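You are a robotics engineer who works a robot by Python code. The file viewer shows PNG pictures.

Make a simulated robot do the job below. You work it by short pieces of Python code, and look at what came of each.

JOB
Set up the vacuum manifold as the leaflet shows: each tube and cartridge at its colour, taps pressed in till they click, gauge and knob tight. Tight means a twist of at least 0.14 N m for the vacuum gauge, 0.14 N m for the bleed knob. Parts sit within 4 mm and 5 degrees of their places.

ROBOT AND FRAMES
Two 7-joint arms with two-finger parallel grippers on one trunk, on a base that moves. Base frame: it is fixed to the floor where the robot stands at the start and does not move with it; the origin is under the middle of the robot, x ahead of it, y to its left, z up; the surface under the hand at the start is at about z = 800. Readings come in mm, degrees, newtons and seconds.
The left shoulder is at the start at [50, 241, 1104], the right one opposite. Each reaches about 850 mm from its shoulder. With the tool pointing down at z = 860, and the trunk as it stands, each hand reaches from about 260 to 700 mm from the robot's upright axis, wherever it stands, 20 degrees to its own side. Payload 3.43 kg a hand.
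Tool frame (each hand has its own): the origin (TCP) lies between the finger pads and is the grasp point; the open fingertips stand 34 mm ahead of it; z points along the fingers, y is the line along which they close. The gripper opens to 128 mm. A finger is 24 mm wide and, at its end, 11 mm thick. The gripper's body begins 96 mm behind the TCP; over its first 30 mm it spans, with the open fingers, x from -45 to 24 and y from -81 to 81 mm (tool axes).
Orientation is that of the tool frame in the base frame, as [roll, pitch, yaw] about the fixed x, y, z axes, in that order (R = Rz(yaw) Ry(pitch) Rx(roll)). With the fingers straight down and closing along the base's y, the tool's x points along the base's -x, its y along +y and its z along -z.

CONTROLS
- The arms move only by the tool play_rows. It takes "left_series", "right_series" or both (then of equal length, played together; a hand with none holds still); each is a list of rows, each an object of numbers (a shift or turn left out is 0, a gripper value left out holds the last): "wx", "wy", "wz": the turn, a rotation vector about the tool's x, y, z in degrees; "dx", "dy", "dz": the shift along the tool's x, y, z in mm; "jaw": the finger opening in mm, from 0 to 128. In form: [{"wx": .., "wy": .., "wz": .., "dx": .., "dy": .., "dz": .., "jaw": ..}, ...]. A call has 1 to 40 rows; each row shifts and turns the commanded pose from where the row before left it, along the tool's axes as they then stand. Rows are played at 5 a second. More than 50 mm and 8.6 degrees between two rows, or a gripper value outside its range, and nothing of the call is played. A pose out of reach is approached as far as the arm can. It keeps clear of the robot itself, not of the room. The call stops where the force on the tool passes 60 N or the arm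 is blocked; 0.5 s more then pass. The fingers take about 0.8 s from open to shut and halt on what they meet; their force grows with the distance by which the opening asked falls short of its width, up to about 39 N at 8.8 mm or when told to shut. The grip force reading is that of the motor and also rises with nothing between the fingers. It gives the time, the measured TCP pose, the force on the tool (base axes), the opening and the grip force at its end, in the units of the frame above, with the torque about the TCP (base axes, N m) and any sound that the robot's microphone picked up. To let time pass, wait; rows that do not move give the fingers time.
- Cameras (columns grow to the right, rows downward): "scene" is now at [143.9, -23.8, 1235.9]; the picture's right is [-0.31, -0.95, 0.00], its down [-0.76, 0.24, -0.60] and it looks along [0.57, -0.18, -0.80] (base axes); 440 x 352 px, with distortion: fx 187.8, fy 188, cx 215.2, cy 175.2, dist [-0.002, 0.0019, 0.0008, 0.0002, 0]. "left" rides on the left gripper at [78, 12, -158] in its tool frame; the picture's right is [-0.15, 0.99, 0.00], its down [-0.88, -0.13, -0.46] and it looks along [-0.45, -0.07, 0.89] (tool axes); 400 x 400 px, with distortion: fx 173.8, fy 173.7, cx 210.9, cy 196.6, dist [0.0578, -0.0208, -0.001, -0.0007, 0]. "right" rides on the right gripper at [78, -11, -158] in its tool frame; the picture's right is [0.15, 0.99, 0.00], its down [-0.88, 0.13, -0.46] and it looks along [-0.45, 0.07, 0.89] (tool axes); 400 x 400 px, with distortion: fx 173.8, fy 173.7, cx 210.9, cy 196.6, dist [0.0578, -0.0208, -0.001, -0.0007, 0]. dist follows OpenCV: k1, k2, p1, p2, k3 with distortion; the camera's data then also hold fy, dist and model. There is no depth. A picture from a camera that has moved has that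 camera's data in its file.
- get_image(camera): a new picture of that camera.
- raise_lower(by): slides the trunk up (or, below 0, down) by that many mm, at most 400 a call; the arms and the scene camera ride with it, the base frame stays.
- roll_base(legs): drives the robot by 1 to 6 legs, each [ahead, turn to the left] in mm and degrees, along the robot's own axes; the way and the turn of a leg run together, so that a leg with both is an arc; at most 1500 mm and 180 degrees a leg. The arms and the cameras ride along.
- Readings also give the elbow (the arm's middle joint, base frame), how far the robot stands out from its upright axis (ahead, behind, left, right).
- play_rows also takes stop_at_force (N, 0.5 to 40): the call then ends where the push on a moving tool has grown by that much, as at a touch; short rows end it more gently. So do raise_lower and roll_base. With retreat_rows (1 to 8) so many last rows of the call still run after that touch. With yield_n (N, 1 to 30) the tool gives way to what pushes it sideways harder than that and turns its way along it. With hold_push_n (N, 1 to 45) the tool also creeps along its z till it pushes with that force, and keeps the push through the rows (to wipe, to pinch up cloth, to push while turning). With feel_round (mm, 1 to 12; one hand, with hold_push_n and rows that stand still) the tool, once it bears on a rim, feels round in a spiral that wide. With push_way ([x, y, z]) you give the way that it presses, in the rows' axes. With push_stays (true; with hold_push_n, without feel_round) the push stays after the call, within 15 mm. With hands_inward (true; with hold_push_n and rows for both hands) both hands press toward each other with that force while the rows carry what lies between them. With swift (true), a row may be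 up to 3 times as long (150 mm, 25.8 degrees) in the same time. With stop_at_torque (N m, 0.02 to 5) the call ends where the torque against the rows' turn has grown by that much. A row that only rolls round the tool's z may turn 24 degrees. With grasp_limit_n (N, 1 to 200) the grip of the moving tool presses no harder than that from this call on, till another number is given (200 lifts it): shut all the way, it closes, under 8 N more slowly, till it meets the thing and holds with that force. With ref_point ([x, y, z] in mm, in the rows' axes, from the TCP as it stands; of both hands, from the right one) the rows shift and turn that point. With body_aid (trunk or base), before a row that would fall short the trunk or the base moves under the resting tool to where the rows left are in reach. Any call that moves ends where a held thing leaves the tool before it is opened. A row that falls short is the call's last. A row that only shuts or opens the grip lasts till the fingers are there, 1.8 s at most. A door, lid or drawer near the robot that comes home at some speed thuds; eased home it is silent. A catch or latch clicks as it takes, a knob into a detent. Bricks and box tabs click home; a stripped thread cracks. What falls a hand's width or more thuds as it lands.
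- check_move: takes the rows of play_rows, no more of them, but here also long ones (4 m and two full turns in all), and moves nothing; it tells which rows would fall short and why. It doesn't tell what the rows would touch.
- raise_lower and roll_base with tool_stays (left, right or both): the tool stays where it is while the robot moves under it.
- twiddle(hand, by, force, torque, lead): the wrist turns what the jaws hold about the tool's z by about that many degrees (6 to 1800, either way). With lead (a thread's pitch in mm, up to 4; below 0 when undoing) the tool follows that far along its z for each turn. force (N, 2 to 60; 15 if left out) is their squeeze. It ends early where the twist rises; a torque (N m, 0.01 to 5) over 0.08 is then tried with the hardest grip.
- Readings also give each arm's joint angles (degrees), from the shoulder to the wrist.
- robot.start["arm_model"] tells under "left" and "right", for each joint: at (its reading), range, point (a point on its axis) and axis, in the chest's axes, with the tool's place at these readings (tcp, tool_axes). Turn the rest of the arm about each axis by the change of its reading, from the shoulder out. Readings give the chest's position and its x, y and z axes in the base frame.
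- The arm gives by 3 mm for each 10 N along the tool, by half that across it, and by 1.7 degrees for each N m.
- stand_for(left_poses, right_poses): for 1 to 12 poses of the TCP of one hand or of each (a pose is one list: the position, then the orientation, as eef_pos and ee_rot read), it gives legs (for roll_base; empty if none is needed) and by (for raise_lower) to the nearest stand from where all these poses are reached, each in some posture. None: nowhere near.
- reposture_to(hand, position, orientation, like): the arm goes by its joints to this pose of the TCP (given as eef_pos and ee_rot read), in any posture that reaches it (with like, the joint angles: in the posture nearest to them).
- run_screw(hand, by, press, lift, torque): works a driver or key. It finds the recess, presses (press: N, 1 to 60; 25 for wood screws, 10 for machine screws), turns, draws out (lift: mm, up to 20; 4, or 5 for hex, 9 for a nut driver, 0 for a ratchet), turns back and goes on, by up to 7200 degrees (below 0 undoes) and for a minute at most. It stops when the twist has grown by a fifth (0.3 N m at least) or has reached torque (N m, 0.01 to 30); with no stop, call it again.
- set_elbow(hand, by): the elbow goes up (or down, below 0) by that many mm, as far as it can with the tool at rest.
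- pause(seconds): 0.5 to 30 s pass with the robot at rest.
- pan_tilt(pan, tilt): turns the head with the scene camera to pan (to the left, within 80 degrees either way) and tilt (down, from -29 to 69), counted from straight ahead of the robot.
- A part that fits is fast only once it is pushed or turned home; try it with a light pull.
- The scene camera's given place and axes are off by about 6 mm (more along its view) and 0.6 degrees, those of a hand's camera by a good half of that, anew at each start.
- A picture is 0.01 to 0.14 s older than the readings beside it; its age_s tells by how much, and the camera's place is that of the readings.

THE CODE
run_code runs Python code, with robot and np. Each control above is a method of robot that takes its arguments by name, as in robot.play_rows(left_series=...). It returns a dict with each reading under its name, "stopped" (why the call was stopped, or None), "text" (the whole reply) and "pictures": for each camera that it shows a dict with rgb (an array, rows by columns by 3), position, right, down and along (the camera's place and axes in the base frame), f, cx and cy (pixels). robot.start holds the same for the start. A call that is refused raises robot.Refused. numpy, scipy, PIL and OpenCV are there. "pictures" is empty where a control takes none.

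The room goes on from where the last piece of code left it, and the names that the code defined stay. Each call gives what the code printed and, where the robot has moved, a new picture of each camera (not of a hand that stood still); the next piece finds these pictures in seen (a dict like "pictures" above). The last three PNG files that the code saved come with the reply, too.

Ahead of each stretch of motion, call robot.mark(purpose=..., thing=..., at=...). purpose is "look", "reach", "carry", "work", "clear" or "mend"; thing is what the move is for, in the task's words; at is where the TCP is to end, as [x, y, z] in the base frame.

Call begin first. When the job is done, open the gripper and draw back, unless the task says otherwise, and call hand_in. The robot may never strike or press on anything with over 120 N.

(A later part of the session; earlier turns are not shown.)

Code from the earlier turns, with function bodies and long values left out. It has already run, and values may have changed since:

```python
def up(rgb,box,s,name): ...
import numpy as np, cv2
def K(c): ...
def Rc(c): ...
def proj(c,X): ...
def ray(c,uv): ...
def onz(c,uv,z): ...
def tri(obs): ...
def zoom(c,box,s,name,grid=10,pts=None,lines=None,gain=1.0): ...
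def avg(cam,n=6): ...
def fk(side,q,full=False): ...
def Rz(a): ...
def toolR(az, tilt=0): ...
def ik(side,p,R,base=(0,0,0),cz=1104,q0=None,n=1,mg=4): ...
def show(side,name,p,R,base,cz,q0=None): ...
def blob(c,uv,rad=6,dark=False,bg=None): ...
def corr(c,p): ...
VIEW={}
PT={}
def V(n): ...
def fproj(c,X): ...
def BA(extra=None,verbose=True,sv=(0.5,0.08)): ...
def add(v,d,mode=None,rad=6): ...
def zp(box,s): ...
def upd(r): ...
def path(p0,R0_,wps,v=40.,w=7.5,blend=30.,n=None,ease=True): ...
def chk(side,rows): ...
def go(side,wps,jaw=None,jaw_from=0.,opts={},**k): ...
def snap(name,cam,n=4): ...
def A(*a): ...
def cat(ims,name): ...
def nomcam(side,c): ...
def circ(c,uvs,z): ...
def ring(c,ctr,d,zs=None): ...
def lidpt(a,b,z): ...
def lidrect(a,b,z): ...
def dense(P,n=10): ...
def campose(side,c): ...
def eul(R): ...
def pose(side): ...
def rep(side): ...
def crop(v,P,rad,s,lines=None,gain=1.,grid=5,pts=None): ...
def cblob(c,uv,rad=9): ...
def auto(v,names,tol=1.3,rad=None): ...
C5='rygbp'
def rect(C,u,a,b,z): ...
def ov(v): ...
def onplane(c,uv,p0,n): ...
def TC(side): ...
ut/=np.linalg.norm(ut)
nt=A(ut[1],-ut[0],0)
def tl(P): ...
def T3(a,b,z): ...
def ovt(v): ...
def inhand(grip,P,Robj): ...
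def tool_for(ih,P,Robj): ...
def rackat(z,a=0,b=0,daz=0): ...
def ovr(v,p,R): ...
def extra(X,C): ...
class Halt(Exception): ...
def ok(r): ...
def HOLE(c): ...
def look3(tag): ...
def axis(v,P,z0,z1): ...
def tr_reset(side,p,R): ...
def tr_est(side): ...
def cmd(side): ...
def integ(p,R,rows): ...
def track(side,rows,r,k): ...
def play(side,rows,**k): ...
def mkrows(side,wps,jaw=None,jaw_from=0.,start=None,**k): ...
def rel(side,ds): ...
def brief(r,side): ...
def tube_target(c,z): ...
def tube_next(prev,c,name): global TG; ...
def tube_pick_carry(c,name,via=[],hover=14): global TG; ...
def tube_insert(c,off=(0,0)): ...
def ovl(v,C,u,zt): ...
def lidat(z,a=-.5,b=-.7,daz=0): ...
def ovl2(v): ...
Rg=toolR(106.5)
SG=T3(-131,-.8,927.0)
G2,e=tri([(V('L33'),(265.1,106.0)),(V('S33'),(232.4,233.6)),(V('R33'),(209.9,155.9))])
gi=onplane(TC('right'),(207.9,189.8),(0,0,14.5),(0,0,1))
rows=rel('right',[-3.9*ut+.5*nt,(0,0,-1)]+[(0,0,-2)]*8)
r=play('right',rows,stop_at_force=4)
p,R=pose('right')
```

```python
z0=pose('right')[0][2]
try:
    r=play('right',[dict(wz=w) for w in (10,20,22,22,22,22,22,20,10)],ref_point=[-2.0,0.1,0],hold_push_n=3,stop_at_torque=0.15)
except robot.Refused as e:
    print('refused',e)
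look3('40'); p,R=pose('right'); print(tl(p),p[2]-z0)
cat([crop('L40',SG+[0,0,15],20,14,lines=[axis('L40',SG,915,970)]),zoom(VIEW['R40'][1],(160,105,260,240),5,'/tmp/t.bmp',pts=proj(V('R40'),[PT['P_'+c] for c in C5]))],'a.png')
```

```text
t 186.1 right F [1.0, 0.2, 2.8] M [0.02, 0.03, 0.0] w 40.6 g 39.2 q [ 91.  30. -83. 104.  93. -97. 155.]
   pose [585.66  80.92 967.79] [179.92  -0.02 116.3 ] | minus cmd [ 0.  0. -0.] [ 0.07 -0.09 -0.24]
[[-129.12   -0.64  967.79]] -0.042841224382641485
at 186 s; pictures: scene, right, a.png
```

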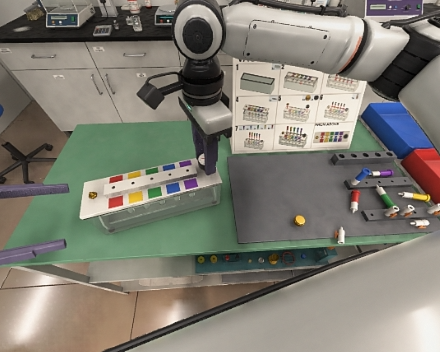

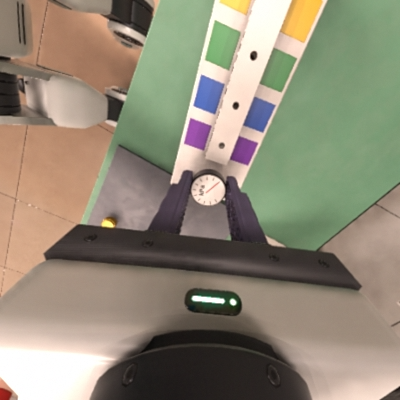

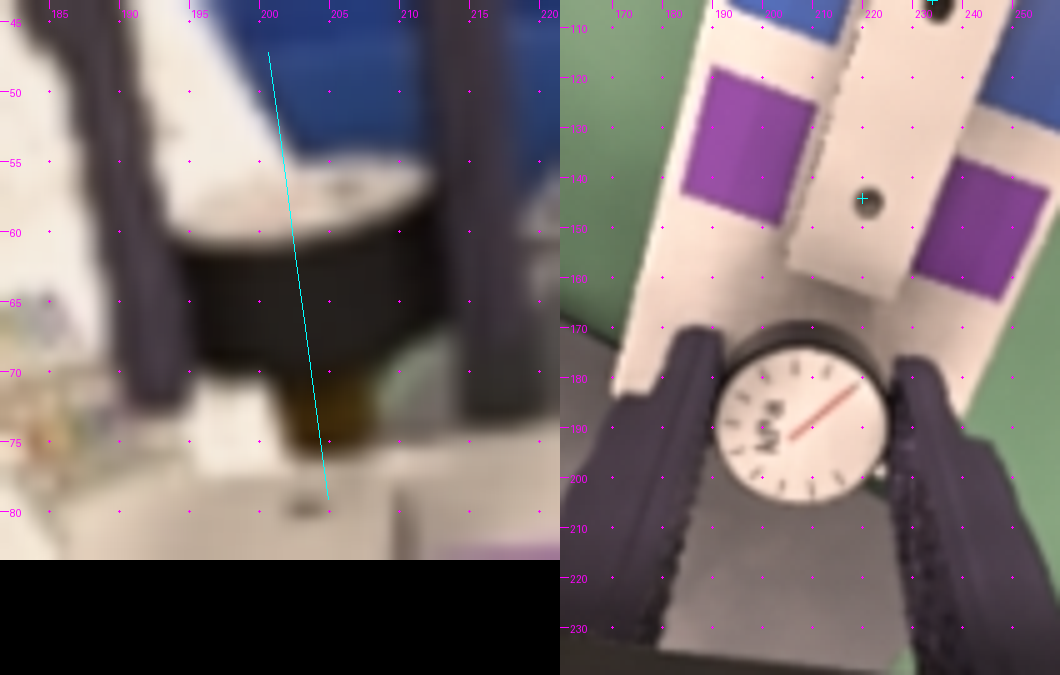

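```python
p,R=cmd('right'); c0=p+R@A(-2.0,.1,0)+[0,0,2.5]
rows=[dict(jaw=50),dict(zip(('dx','dy','dz'),map(float,R.T@(c0-p))))]+[dict(wz=-w) for w in (14,24,24,24,24,24,24,12)]
ok(play('right',rows)); snap('R41','right')
r=upd(robot.twiddle(hand='right',by=1080,force=15,torque=0.22,lead=1.0)); print(r['text'])
look3('42'); p,R=pose('right'); tr_reset('right',p,R); print(tl(p),eul(R))
cat([crop('L42',SG+[0,0,15],20,14,lines=[axis('L42',SG,915,970)]),zoom(VIEW['R41'][1],(160,135,260,240),6,'/tmp/t.bmp'),zoom(VIEW['R42'][1],(160,135,260,240),6,'/tmp/t.bmp',pts=proj(V('R42'),[PT['P_'+c] for c in C5]))],'a.png')
```

```text
t 188.9 right F [0.6, -0.9, -0.2] M [0.03, -0.01, 0.01] w 49.5 g 0.1 q [ 89.  30. -80. 104.  91. -99. -16.]
   pose [585.11  77.92 969.68] [179.99  -0.17 -73.4 ] | minus cmd [-0.76 -0.63 -0.31] [-0.12 -0.06  0.05]
time: 258.0
left_eef_pos: [465.0, 410.7, 915.5]
left_ee_rot: [-179.8, -68.0, -68.4]
left_force: [-0.1, 0.5, -0.2]
left_mean force: [0.16, 0.1, 0.15]
left_moment: [-0.02, 0.04, 0.0]
left_width: 128.2
left_gripper_force: 0.1
left_joint angles: [75.8, 77.7, -102.1, 95.1, -17.5, 59.9, -107.8]
left_elbow: [114.3, 604.7, 1138.0]
right_eef_pos: [585.5, 78.5, 966.7]
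right_ee_rot: [179.6, 0.0, -83.9]
right_force: [0.2, -0.2, 0.1]
right_mean force: [-0.03, 0.25, -0.09]
right_moment: [-0.03, 0.0, 0.01]
right_width: 61.8
right_gripper_force: 0.0
right_joint angles: [75.5, 26.4, -64.5, 103.7, 81.7, -111.2, -6.2]
right_elbow: [566.2, -200.8, 1096.8]
trunk travel left (down, up): [-332.0, 69.0]
robot x, y, heading: [146.8, 45.5, 17.1]
stands out: [499.0, 280.0, 597.0, 429.0]
chest position: [146.1, 48.2, 1160.2]
chest axes: [[0.956, 0.2934, 0.0], [-0.2934, 0.956, 0.0], [0.0, 0.0, 1.0]]
head pan, tilt: [-17.8, 53.0]
stops so far: 1
fingers rolled: 894.0
strokes: 8
stopped: the twist at the wrist rose to the torque asked for
[[-130.73   -1.01  966.68]] [179.51  -0.09 -83.97]
at 258 s; pictures: scene, right, a.png
```

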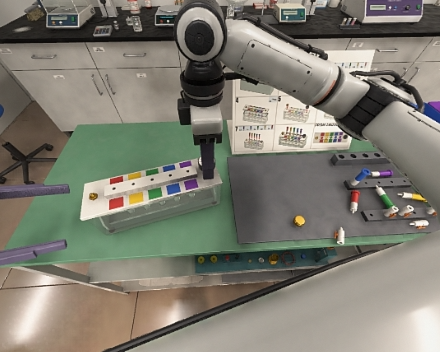

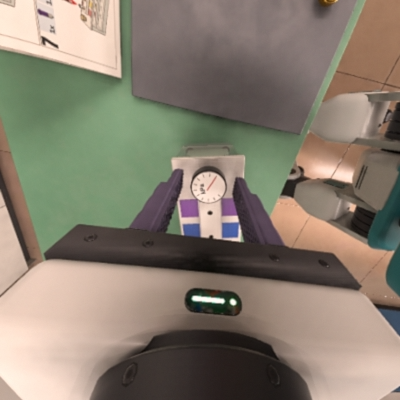

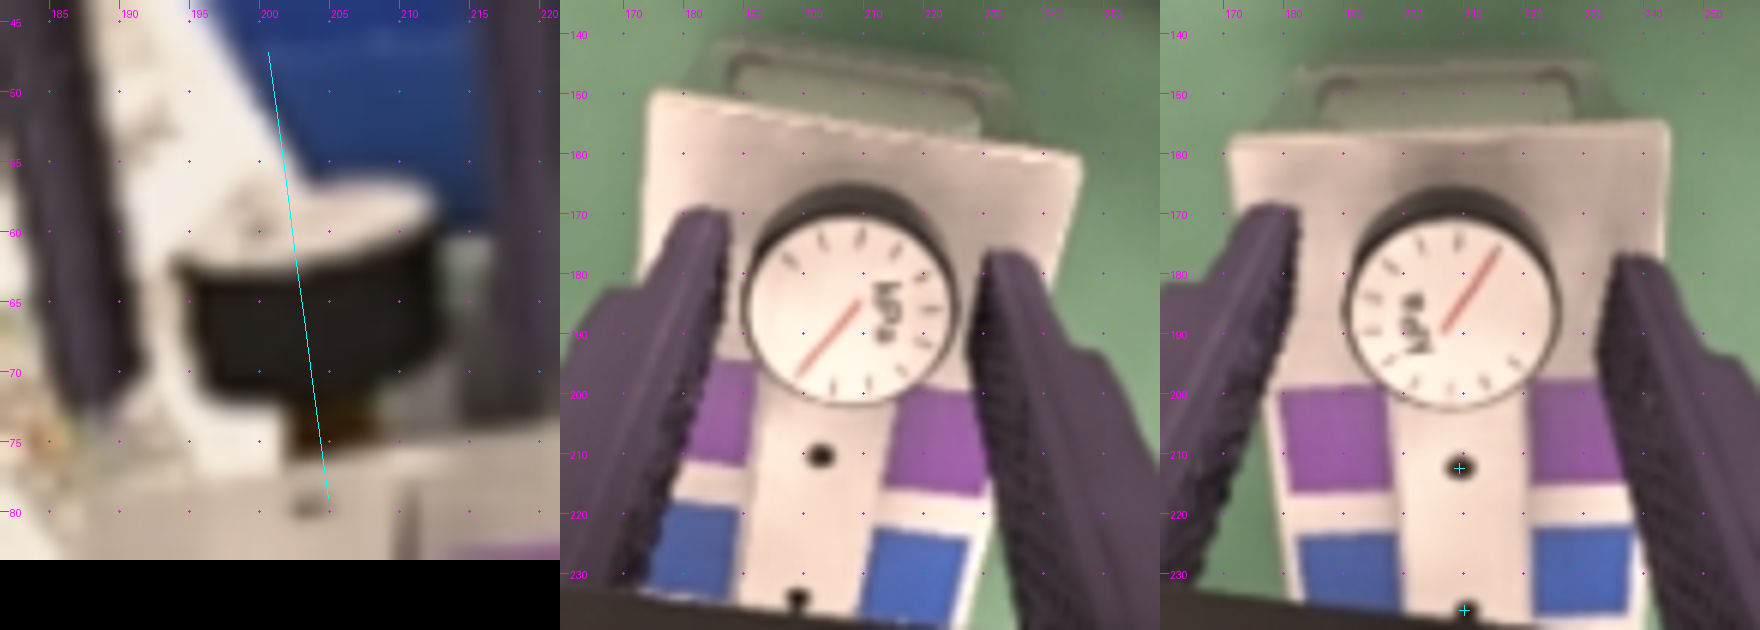

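```python
SK=T3(131.3,-.9,927.0); KN=PT['knob2']; print(KN,SK)
p,R=cmd('right'); Rk=toolR(106.5)
w1=[(p+[0,0,60],R),(A(KN[0],KN[1],990),Rk),(A(KN[0],KN[1],847),Rk)]
w2=[(A(520,-150,1000),Rk),(A(SK[0],SK[1],1020),Rk),(A(SK[0],SK[1],965),Rk)]
rows=mkrows('right',w1+w2,v=49,w=8.5,ease=False); print(len(rows)); print(chk('right',rows))
for hd in (17,21,24,27): show('right',hd,A(SK[0],SK[1],965),Rk,(146.8,45.5,hd),1158,A(95,-10,-90,65,95,-90,-10))
```

```text
[ 489.98 -161.38  824.01] [511.51 330.56 927.  ]
24
every row is in reach
17 2.2 [ 96. -19. -90.  56.  96. -91. -14.]
21 0.0 [ 96. -14. -90.  61.  96. -92. -11.]
24 0.0 [ 96.  -9. -90.  66.  96. -92.  -8.]
27 0.0 [ 96.  -5. -90.  70.  96. -92.  -5.]
at 258 s; pictures: scene
```

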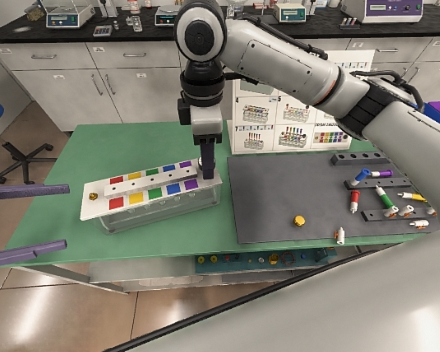

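```python
robot.mark(purpose='reach',thing='bleed knob',at=[490,-161,847])
w1=[(p+[0,0,62],R),(A(KN[0]+10,KN[1]+30,995),Rk),(A(KN[0],KN[1],900),Rk),(A(KN[0],KN[1],847),Rk)]
ok(play('right',mkrows('right',w1,jaw=46,jaw_from=.25,blend=30))); look3('43'); p,R=pose('right')
cat([crop('R43',KN,28,12,lines=[ring(V('R43'),KN,26),ring(V('R43'),KN-[0,0,17],22)],pts=proj(V('R43'),[p+R@A(0,0,p[2]-824)])),crop('L43',KN,16,20,lines=[ring(V('L43'),KN,26),ring(V('L43'),KN-[0,0,17],22)])],'a.png')
```

```text
t 261.2 right F [0.6, 0.0, 0.1] M [0.02, 0.0, -0.01] w 46.1 g 0.1 q [ 70.  84. -87. 142.  75. -81. -31.]
   pose [ 492.12 -161.06  846.08] [179.95   0.13 -73.2 ] | minus cmd [ 0.55  0.24 -0.2 ] [-0.01  0.11  0.06]
at 261 s; pictures: scene, right, a.png
```

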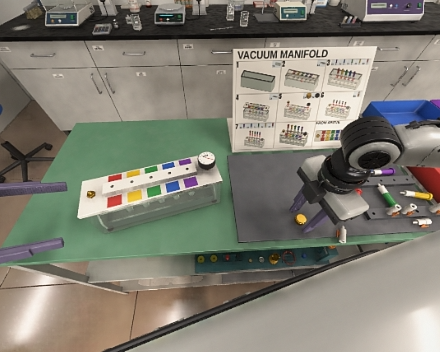

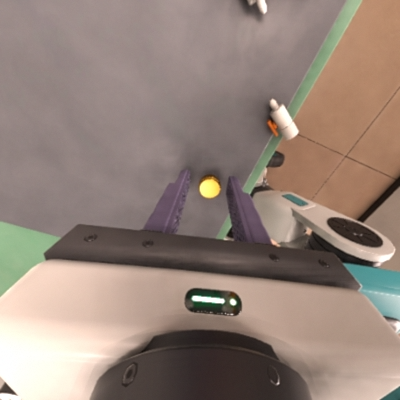

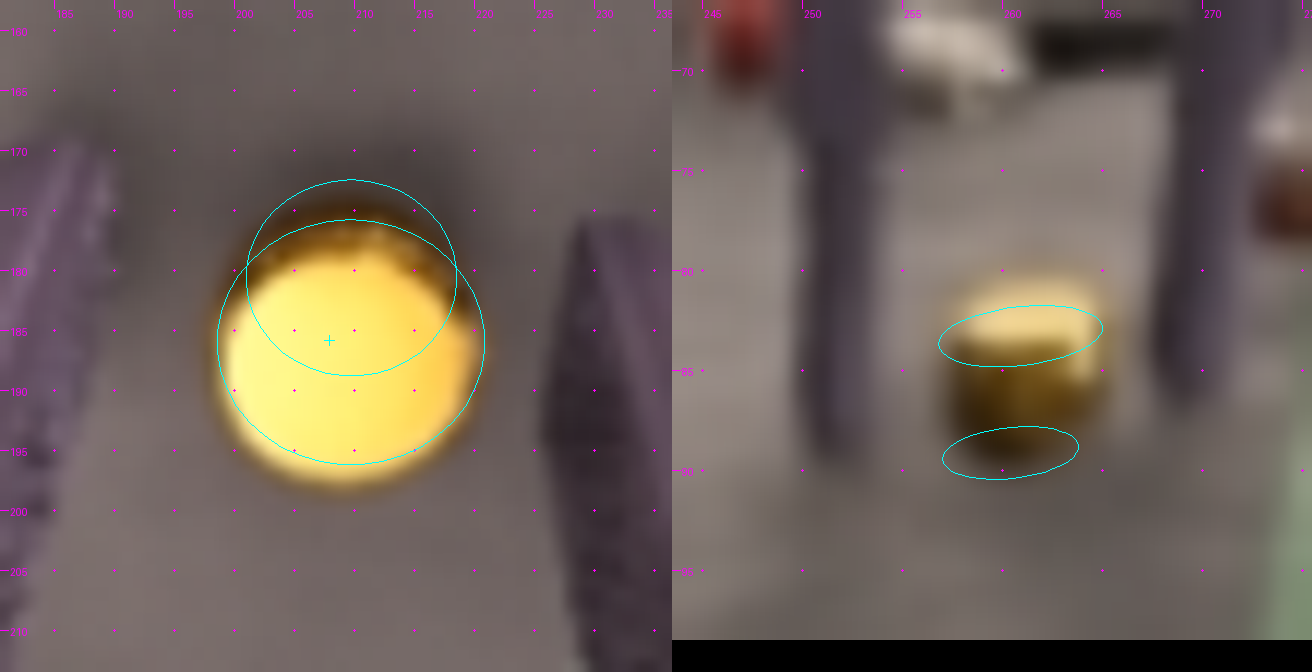

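```python
ki=onplane(TC('right'),(209.3,188.2),(0,0,18.8),(0,0,1)); print(ki)
ok(play('right',[dict(dx=float(ki[0]),dy=float(ki[1]),dz=-1.5),dict(jaw=0)],grasp_limit_n=200)); KG=pose('right'); snap('R44','right')
robot.mark(purpose='carry',thing='bleed knob',at=[round(SK[0]),round(SK[1]),965])
ok(play('right',[dict(dz=-3),dict(dz=-4),dict(dz=-3)])); snap('R45','right'); snap('L45','left')
cat([zoom(VIEW[v][1],(185,160,235,210),10,'/tmp/t.bmp',grid=5) for v in('R44','R45')]+[crop('L45',KN,16,16)],'a.png')
```

```text
[-1.22  1.75 18.8 ]
t 262.0 right F [-0.2, -0.5, 0.2] M [0.01, 0.02, 0.0] w 24.9 g 38.7 q [ 70.  84. -87. 142.  75. -82. -30.]
   pose [ 489.38 -160.98  849.71] [179.99   0.08 -73.29] | minus cmd [-0.07 -0.19  1.17] [ 0.03  0.02 -0.02]
t 263.0 right F [-0.9, 0.8, -0.3] M [0.02, 0.0, 0.02] w 24.8 g 39.3 q [ 71.  84. -86. 143.  77. -83. -30.]
   pose [ 488.19 -161.74  859.12] [-179.96    0.02  -73.24] | minus cmd [-0.94 -0.71  0.41] [ 0.   -0.05  0.04]
at 263 s; pictures: scene, right, a.png
```

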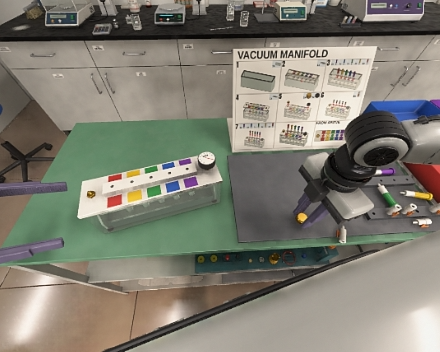

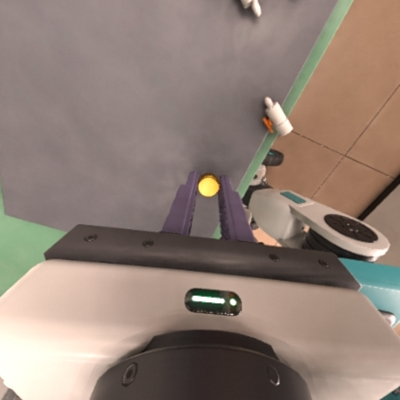

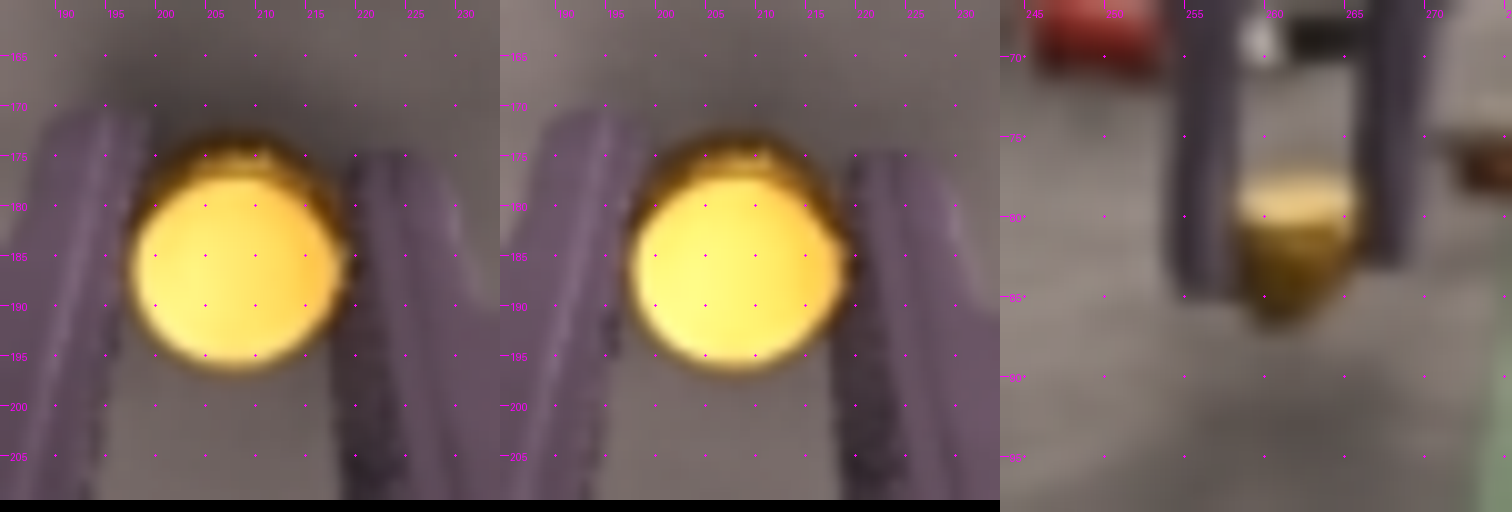

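```python
rows=mkrows('right',[((510,-140,920),Rk),((535,-50,1000),Rk),(A(SK[0],SK[1],1000),Rk),(A(SK[0],SK[1],976),Rk)],v=22,blend=30)
print(len(rows)); ok(play('right',rows)); look3('46'); p,R=pose('right')
ki=onplane(TC('right'),(208.0,186.9),(0,0,21),(0,0,1)); print('in hand',ki, tl(p+R@A(ki[0],ki[1],41.5)))
cat([crop('L46',SK+[0,0,10],22,14,lines=[axis('L46',SK,915,970)]),crop('S46',SK+[0,0,15],22,14,lines=[axis('S46',SK,915,970)])],'a.png')
zoom(VIEW['R46'][1],(150,70,270,225),7,'b.png',pts=proj(V('R46'),[PT['P_'+c] for c in C5]+[SK]))
```

```text
30
t 268.9 right F [-1.0, 0.6, -0.6] M [0.0, 0.0, 0.02] w 24.8 g 38.9 q [ 97. -18. -82.  57.  93. -98. -14.]
    right hand out of reach, approached as far as the arm can: row 28 (row 28: the arm would meet the robot's body; short by 5.0 mm and 0.0 degrees)
   pose [509.56 323.36 996.81] [179.99  -0.06 -73.18] | minus cmd [-0.66 -4.17  9.82] [-1.2  -0.12  0.14]
in hand [-0.79  0.15 21.  ] [[125.7   -4.97 955.31]]
at 269 s; pictures: scene, right, a.png, b.png
```

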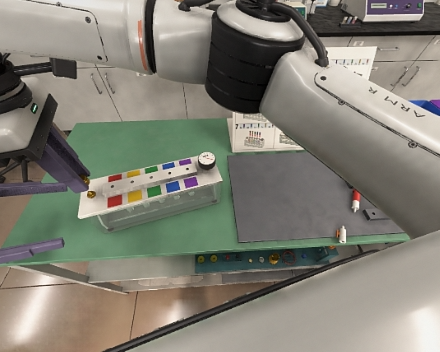

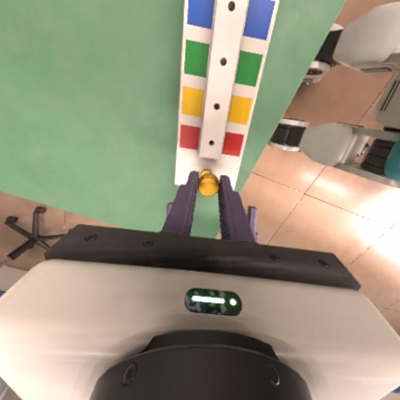

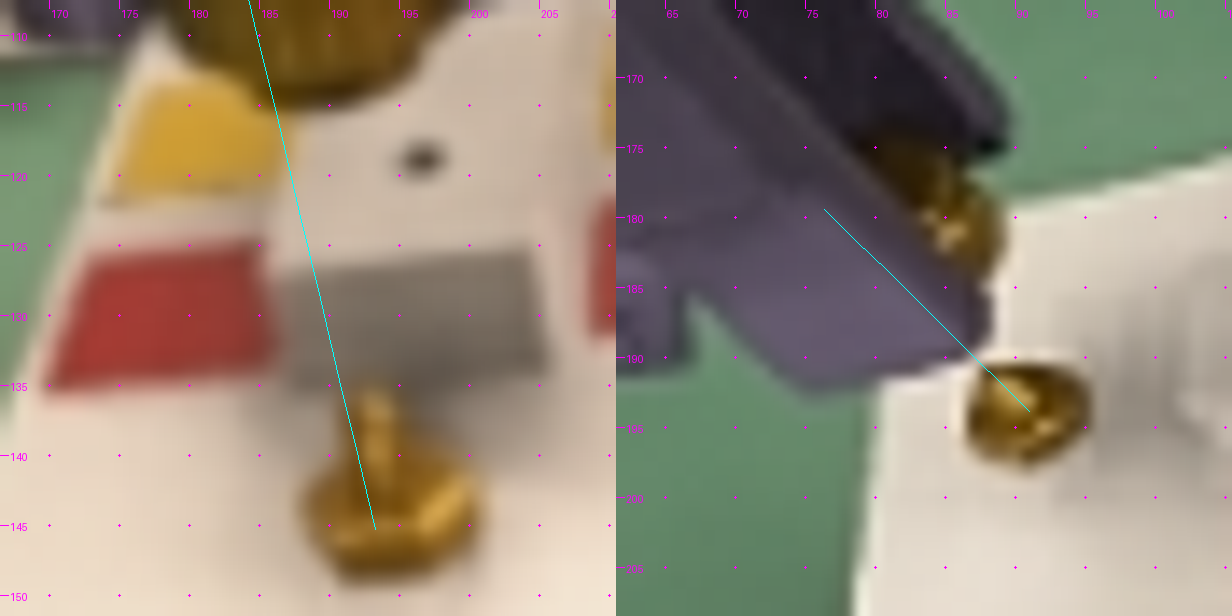

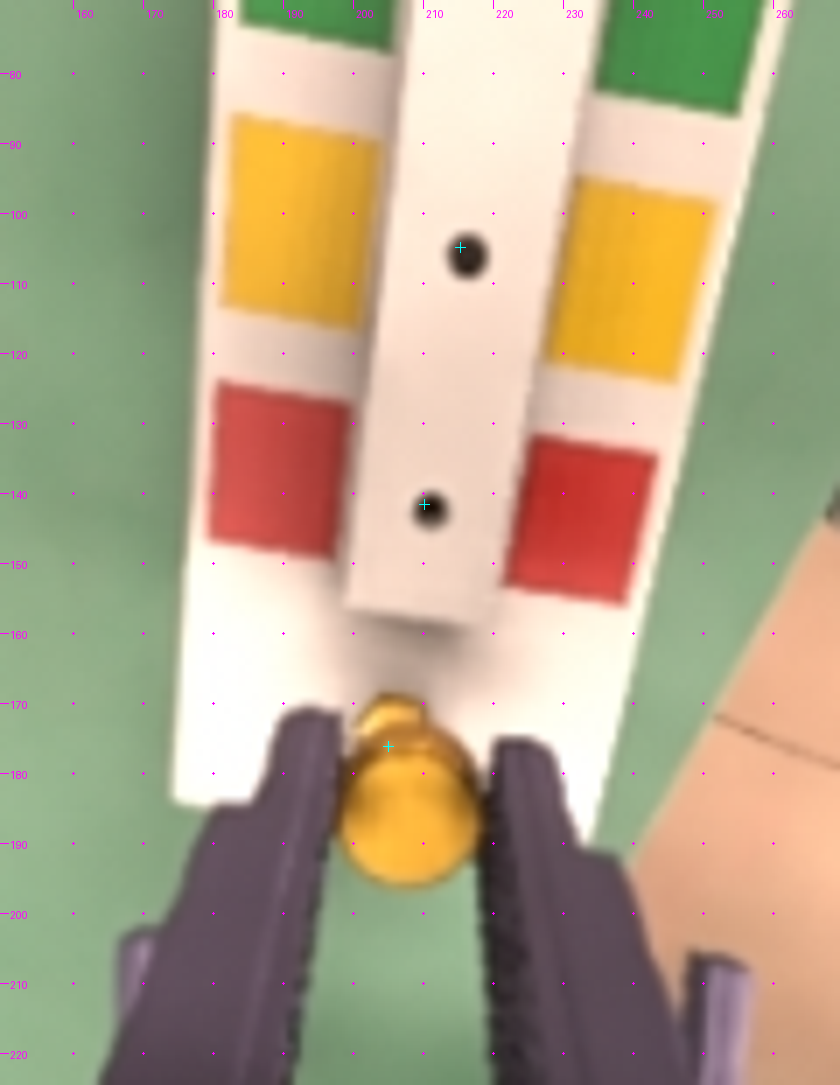

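```python
r=upd(robot.roll_base(legs=[[0,5]],tool_stays='both')); brief(r,'right'); print(r['robot x, y, heading'])
p,R=pose('right'); tr_reset('right',p,R); print(tl(p),eul(R))
look3('47')
print(chk('right',mkrows('right',[(A(SK[0],SK[1],976),Rk),(A(SK[0],SK[1],960),Rk)])))
zoom(VIEW['R47'][1],(150,40,270,225),6,'b.png',pts=proj(V('R47'),[PT['P_'+c] for c in C5]+[SK]))
zoom(VIEW['L47'][1],(150,50,240,215),7,'a.png',pts=proj(V('L47'),[PT['P_'+c] for c in C5]+[SK]),lines=[proj(V('L47'),rect(T3(-.5,-.7,0),ut,155,45,902))])
```

```text
t 270.8 right F [1.5, 0.0, -0.2] M [-0.02, -0.02, -0.01] w 24.8 g 38.7 q [ 96. -11. -82.  64.  92. -99.  -9.]
[147.8, 50.4, 22.0]
[[124.83  -4.29 996.28]] [179.87  -0.11 -73.6 ]
every row is in reach
at 271 s; pictures: scene, b.png, a.png
```

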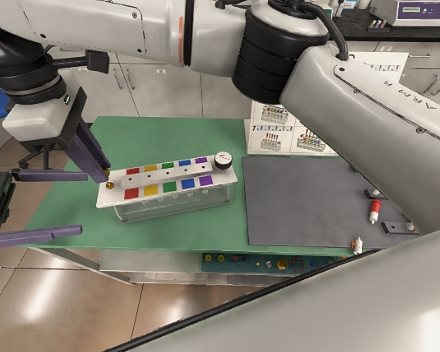

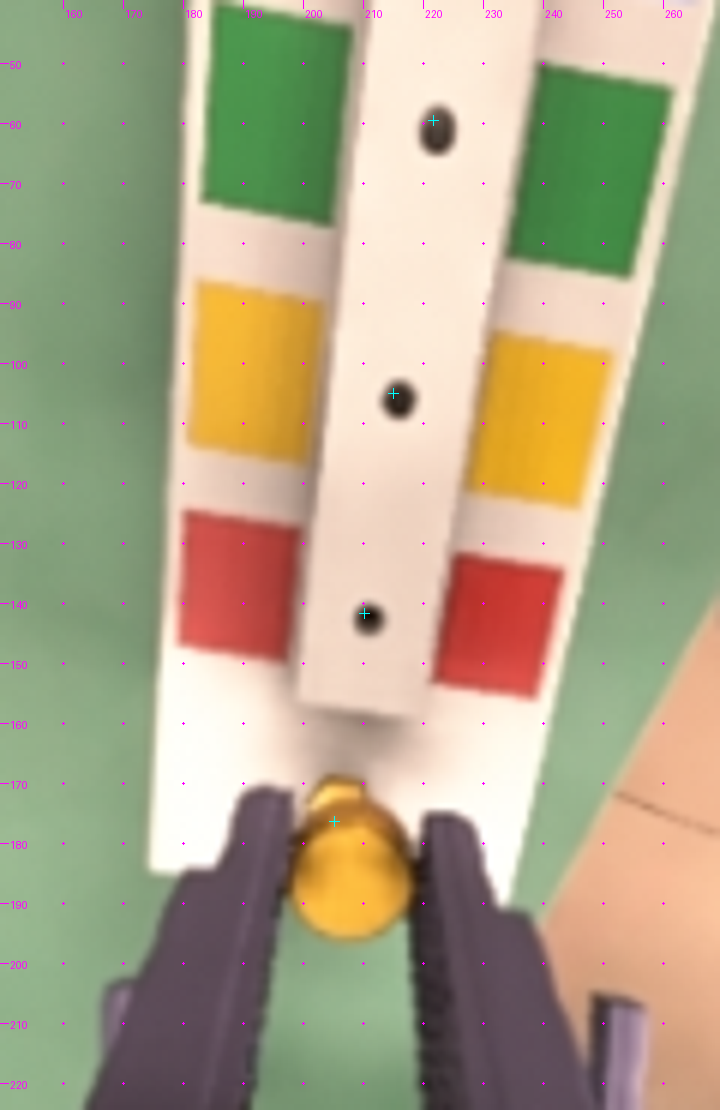

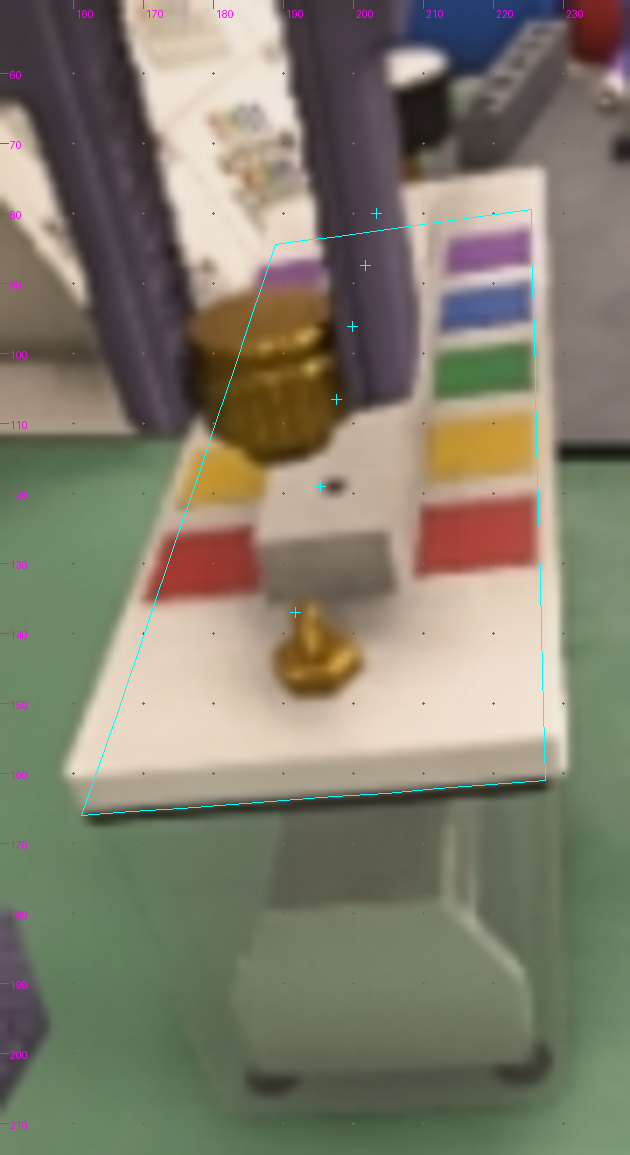

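```python
SK=T3(132.4,-2.3,927)
ok(play('right',mkrows('right',[(A(*(SK-.8*ut)[:2],974),Rk)],n=4))); look3('48'); p,R=pose('right'); print(tl(p+R@A(ki[0],ki[1],41.5)))
def lidoff(v,cs,rad=6):
    o=[]
    for c in cs:
        uv=proj(V(v),PT['P_'+c])[0]; b=blob(VIEW[v][1],uv+[.5,.5],rad,dark=True); o.append(tl(onz(V(v),b,927.4))[0]); 
    return np.array(o)
print(lidoff('R48','ryg'))
cat([crop('L48',SK+[0,0,10],22,14,lines=[axis('L48',SK,915,970)]),crop('S48',SK+[0,0,15],22,14,lines=[axis('S48',SK,915,970)])],'a.png')
```

```text
t 272.0 right F [-0.4, 0.1, 0.1] M [0.02, 0.0, 0.02] w 24.8 g 38.6 q [ 94. -12. -83.  63.  91. -97.  -9.]
   pose [509.93 330.56 976.47] [179.97  -0.03 -73.56] | minus cmd [-0.07  0.06  1.24] [-0.03  0.01 -0.03]
[[132.52  -2.58 934.97]]
[[ 84.37  -1.47 927.4 ]
 [ 43.06  -1.31 927.4 ]
 [  1.29  -1.4  927.4 ]]
at 272 s; pictures: scene, right, a.png
```

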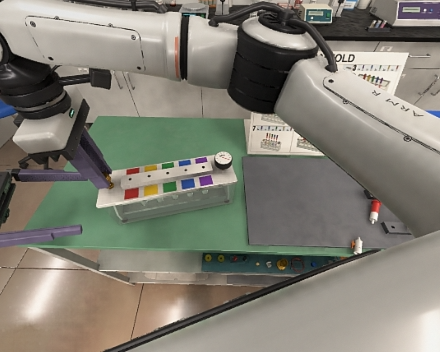

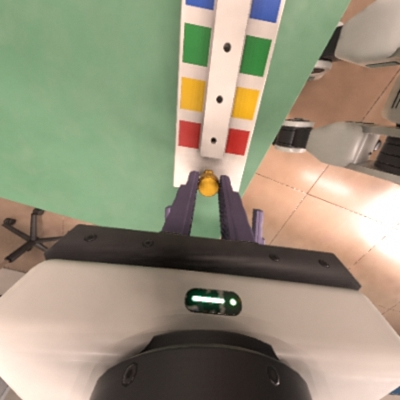

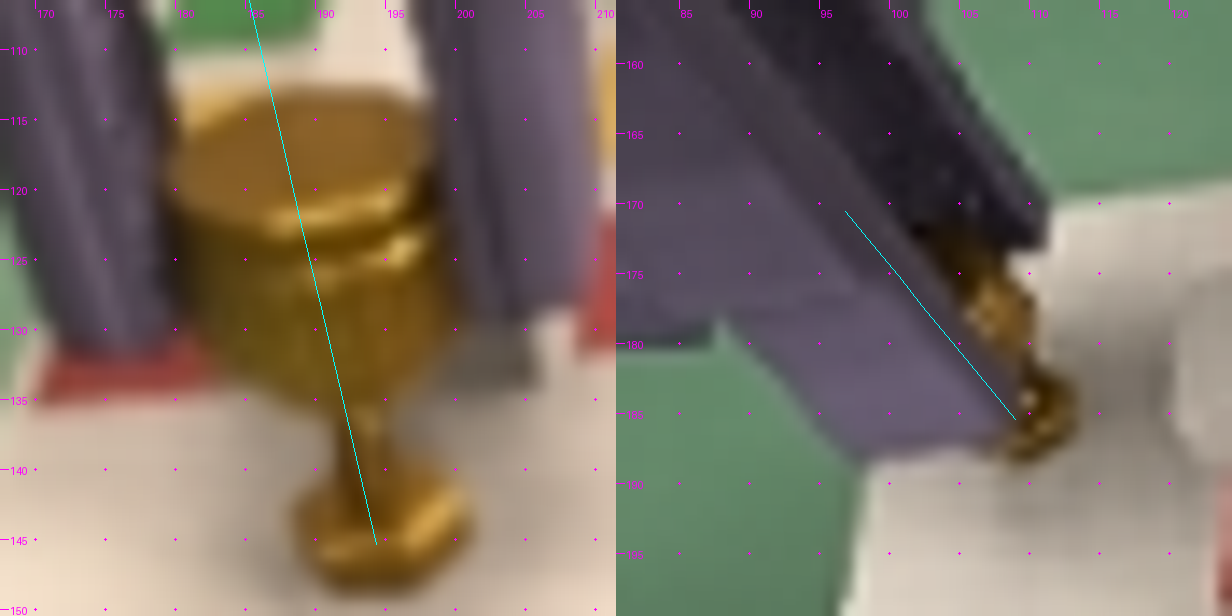

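```python
robot.mark(purpose='work',thing='bleed knob',at=[round(SK[0]),round(SK[1]),965])
r=play('right',rel('right',[-.3*ut+.8*nt+[0,0,-1]]+[(0,0,-2)]*8),stop_at_force=4); look3('49'); p,R=pose('right'); print(tl(p))
cat([crop('L49',SK+[0,0,10],22,14,lines=[axis('L49',SK,915,970)]),zoom(VIEW['R49'][1],(160,115,260,220),6,'/tmp/t.bmp')],'a.png')
```

```text
t 274.1 right F [0.3, 0.2, 0.2] M [0.0, 0.02, -0.01] w 24.8 g 38.6 q [ 93. -12. -84.  63.  90. -96.  -9.]
    stopped in row 8 (right hand): the force on the tool changed by as much as was asked; the commanded pose now lies on the row's line, as far along as the tool got
   pose [512.67 330.55 965.52] [179.88  -0.   -73.71] | minus cmd [0. 0. 0.] [-0.02  0.07 -0.12]
[[130.96   0.21 965.52]]
at 274 s; pictures: scene, right, a.png
```

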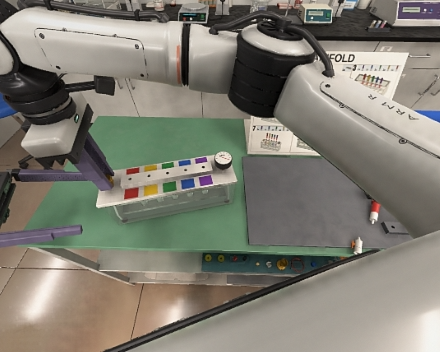

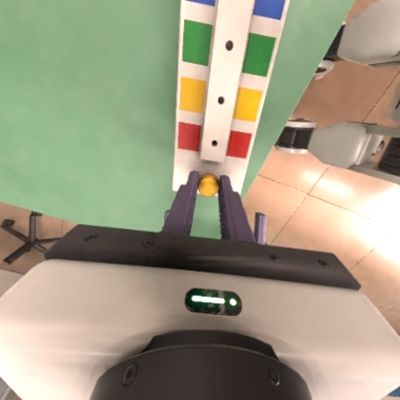

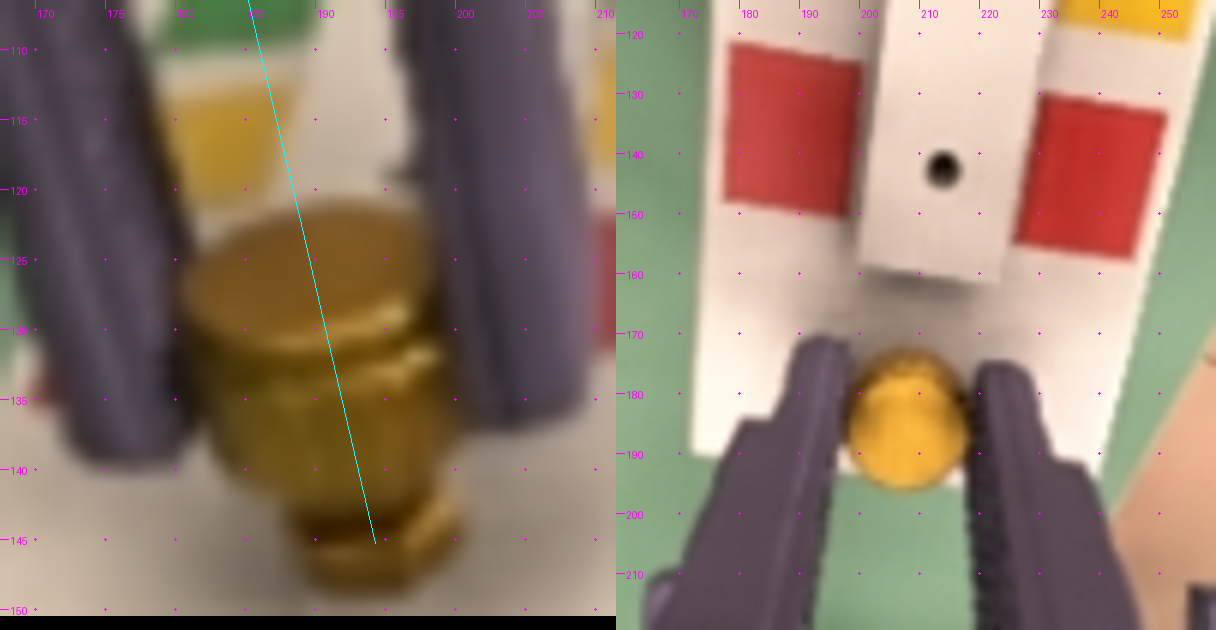

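```python
def spin(a):
    n=int(np.ceil((abs(a)-24)/23.5)); s=np.sign(a); return [dict(wz=float(s*w)) for w in [12]+[(abs(a)-24)/n]*n+[12]]
ok(play('right',spin(166),ref_point=[-0.7,0.1,0],hold_push_n=3,stop_at_torque=0.15))
ok(play('right',[dict(jaw=34),dict(dx=-0.7,dy=0.1,dz=-0.8)]+spin(-310)))
ok(play('right',[dict(jaw=0)],grasp_limit_n=9))
r=play('right',spin(310),stop_at_torque=0.12); look3('50')
cat([crop('L50',SK+[0,0,10],22,14,lines=[axis('L50',SK,915,970)]),zoom(VIEW['R50'][1],(160,115,260,220),6,'/tmp/t.bmp')],'a.png')
```

```text
t 276.5 right F [0.2, 1.5, 3.6] M [0.02, 0.0, 0.05] w 24.8 g 38.4 q [  88.  -13.  -77.   63.   82. -101.  157.]
   pose [511.94 330.47 966.14] [179.81   0.07 120.21] | minus cmd [0.03 0.22 1.08] [ 0.04 -0.19 -0.15]
t 280.8 right F [0.8, -0.5, 0.8] M [-0.02, 0.01, -0.01] w 33.4 g 0.1 q [  92.  -12.  -82.   63.   88.  -98. -154.]
   pose [512.51 330.67 965.43] [-179.97    0.03   70.57] | minus cmd [ 0.08  0.49 -0.21] [-0.01  0.04  0.17]
t 282.1 right F [-0.1, 0.0, 0.4] M [-0.03, 0.01, 0.0] w 25.3 g 10.5 q [  92.  -12.  -82.   63.   88.  -98. -154.]
    right_mean force: [-0.07, 0.12, 0.0]
   pose [512.59 330.62 965.55] [-179.99    0.04   70.6 ] | minus cmd [ 0.11  0.29 -0.06] [-0.02  0.02  0.17]
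t 286.0 right F [-0.2, 0.3, 0.5] M [0.02, -0.02, -0.02] w 25.2 g 10.7 q [  89.  -13.  -77.   63.   83. -101.  156.]
   pose [512.82 331.12 964.33] [-179.89    0.04  120.43] | minus cmd [ 0.25  0.6  -0.96] [-0.07  0.06 -0.  ]
at 286 s; pictures: scene, right, a.png
```

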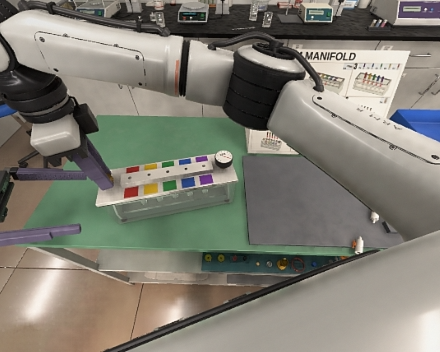

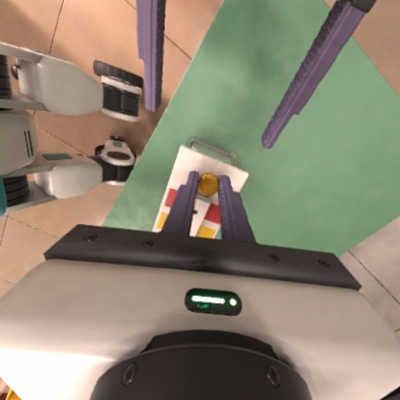

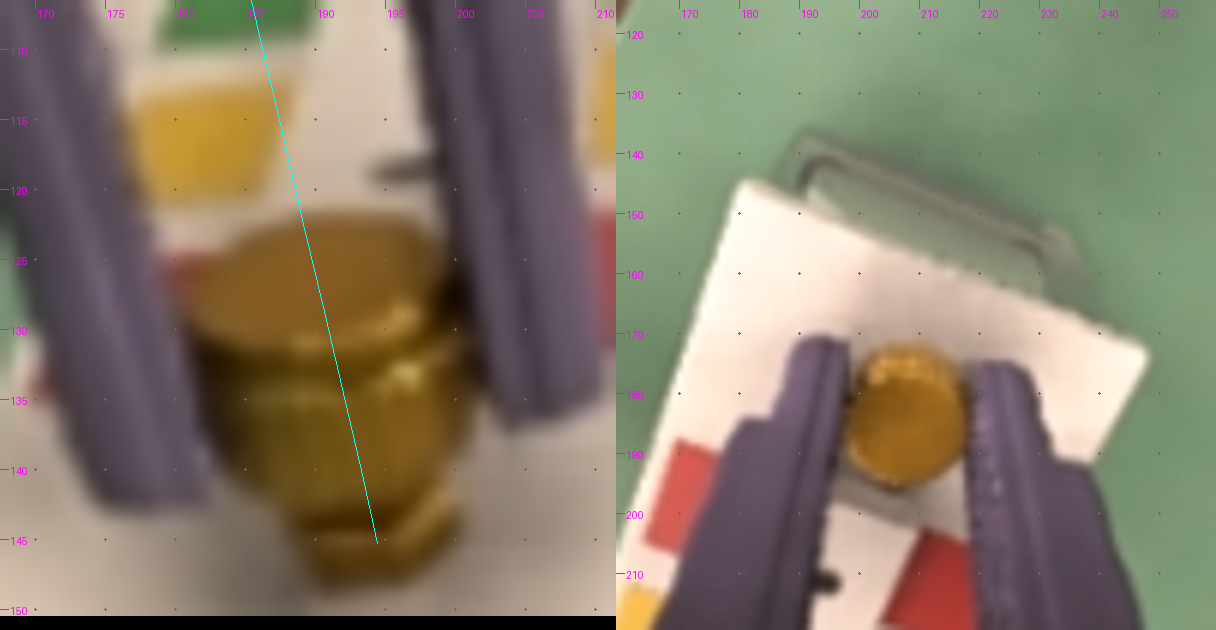

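```python
ims=[]
for i in range(3):
    ok(play('right',[dict(jaw=34)]+spin(-310)))
    ok(play('right',[dict(jaw=0)],grasp_limit_n=9))
    r=play('right',spin(310),stop_at_torque=0.12); snap('L5x','left'); ims.append(crop('L5x',SK+[0,0,10],18,13,lines=[axis('L5x',SK,915,970)]))
    if r['stopped'] or abs(r['right_moment'][2])>0.09: break
cat(ims,'a.png')
```

```text
t 290.8 right F [0.3, 0.4, 0.5] M [-0.01, 0.02, -0.03] w 34.2 g 0.1 q [  92.  -12.  -81.   63.   87.  -98. -153.]
   pose [510.05 331.78 965.18] [179.98  -0.09  70.37] | minus cmd [-2.01  1.01 -0.09] [ 0.09 -0.05 -0.06]
t 292.0 right F [0.5, 0.5, -0.2] M [0.01, -0.01, -0.01] w 25.0 g 10.2 q [  92.  -12.  -81.   63.   87.  -98. -153.]
    right_mean force: [0.16, 0.13, 0.02]
   pose [510.23 331.67 965.08] [179.95  -0.09  70.35] | minus cmd [-1.53  0.74 -0.16] [ 0.07 -0.07 -0.07]
t 296.0 right F [0.4, 0.1, -0.2] M [0.0, -0.02, 0.02] w 25.0 g 10.0 q [  88.  -13.  -76.   63.   82. -102.  156.]
   pose [510.69 330.54 965.5 ] [-179.91    0.16  120.4 ] | minus cmd [-0.92 -0.33  0.22] [-0.16  0.   -0.02]
t 300.2 right F [-1.6, 0.4, 0.1] M [-0.04, 0.0, 0.04] w 34.1 g 0.0 q [  90.  -12.  -80.   63.   86.  -99. -153.]
   pose [510.69 331.47 965.97] [179.91  -0.18  70.7 ] | minus cmd [-0.8   0.53  0.61] [ 0.15 -0.13  0.26]
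t 302.0 right F [-2.2, -1.2, 3.0] M [-0.03, 0.11, -0.04] w 25.3 g 9.7 q [  90.  -12.  -80.   63.   86.  -99. -153.]
    right_mean force: [0.0, -0.24, 0.15]
   pose [510.54 331.25 966.08] [179.93  -0.18  70.79] | minus cmd [-0.95  0.31  0.71] [ 0.15 -0.11  0.35]
t 305.8 right F [0.9, -0.2, -0.1] M [0.03, -0.03, 0.03] w 25.3 g 7.6 q [  86.  -13.  -75.   64.   80. -103.  156.]
   pose [513.43 329.42 965.88] [179.79   0.02 120.22] | minus cmd [ 1.72 -1.36  0.46] [ 0.08 -0.16 -0.21]
t 309.9 right F [0.4, 0.5, -0.1] M [0.01, 0.0, -0.02] w 34.1 g 0.0 q [  91.  -12.  -81.   63.   87.  -98. -153.]
   pose [511.24 330.92 965.55] [179.9   -0.13  70.68] | minus cmd [-0.42  0.13  0.11] [ 0.08 -0.1   0.24]
t 311.1 right F [0.3, 0.0, -0.6] M [0.03, 0.01, -0.04] w 25.1 g 9.3 q [  91.  -12.  -81.   63.   87.  -98. -153.]
    right_mean force: [0.16, 0.0, 0.08]
   pose [511.44 330.82 965.65] [179.88  -0.13  70.65] | minus cmd [-0.2   0.03  0.19] [ 0.07 -0.11  0.19]
t 317.3 right F [0.6, -0.1, 1.3] M [-0.01, 0.0, 0.03] w 25.3 g 6.9 q [  88.  -13.  -77.   63.   82. -101.  156.]
   pose [511.67 329.45 965.92] [-179.99    0.02  120.48] | minus cmd [ 0.03 -1.24  0.43] [-0.03  0.05  0.02]
at 317 s; pictures: scene, a.png
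```

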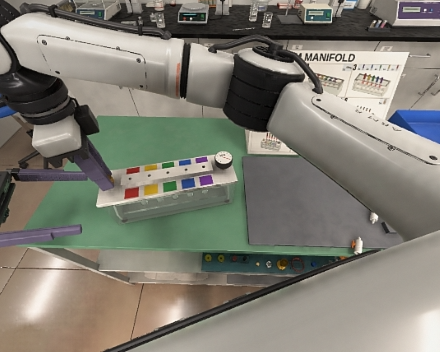

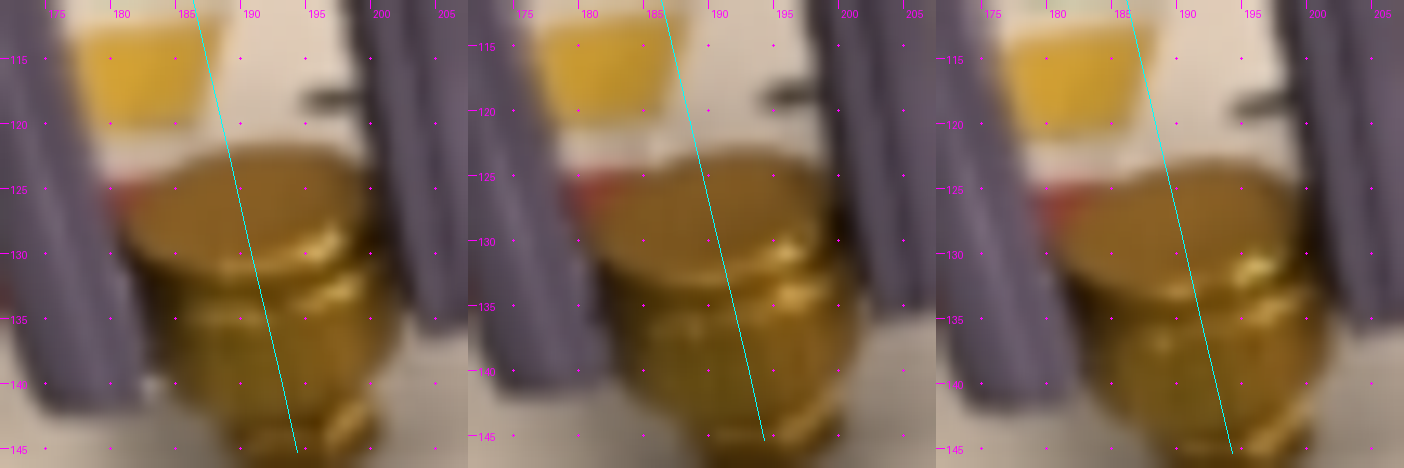

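```python
ok(play('right',[dict(jaw=34)]+spin(-166),grasp_limit_n=200))
r=upd(robot.twiddle(hand='right',by=360,force=15,torque=0.22,lead=0.3)); brief(r,'right')
look3('52'); p,R=pose('right'); tr_reset('right',p,R); print(tl(p),eul(R))
cat([crop('L52',SK+[0,0,10],22,14,lines=[axis('L52',SK,915,970)]),zoom(VIEW['R52'][1],(160,115,260,220),6,'/tmp/t.bmp')],'a.png')
```

```text
t 320.1 right F [0.6, 0.0, -0.4] M [0.0, 0.0, -0.02] w 34.4 g 0.1 q [ 89. -12. -80.  63.  85. -99. -10.]
   pose [511.93 331.69 964.27] [179.87   0.18 -73.33] | minus cmd [ 0.27  0.93 -1.13] [0.11 0.21 0.19]
t 351.9 right F [0.5, -0.4, 0.3] M [-0.01, 0.01, 0.0] w 39.4 g 0.1 q [  82.  -14.  -68.   63.   72. -107.  109.]
    right_mean force: [0.41, -0.48, 0.28]
    fingers rolled: 360.0
    strokes: 5
[[131.43   1.3  966.91]] [179.87   0.13 166.63]
at 352 s; pictures: scene, right, a.png
```

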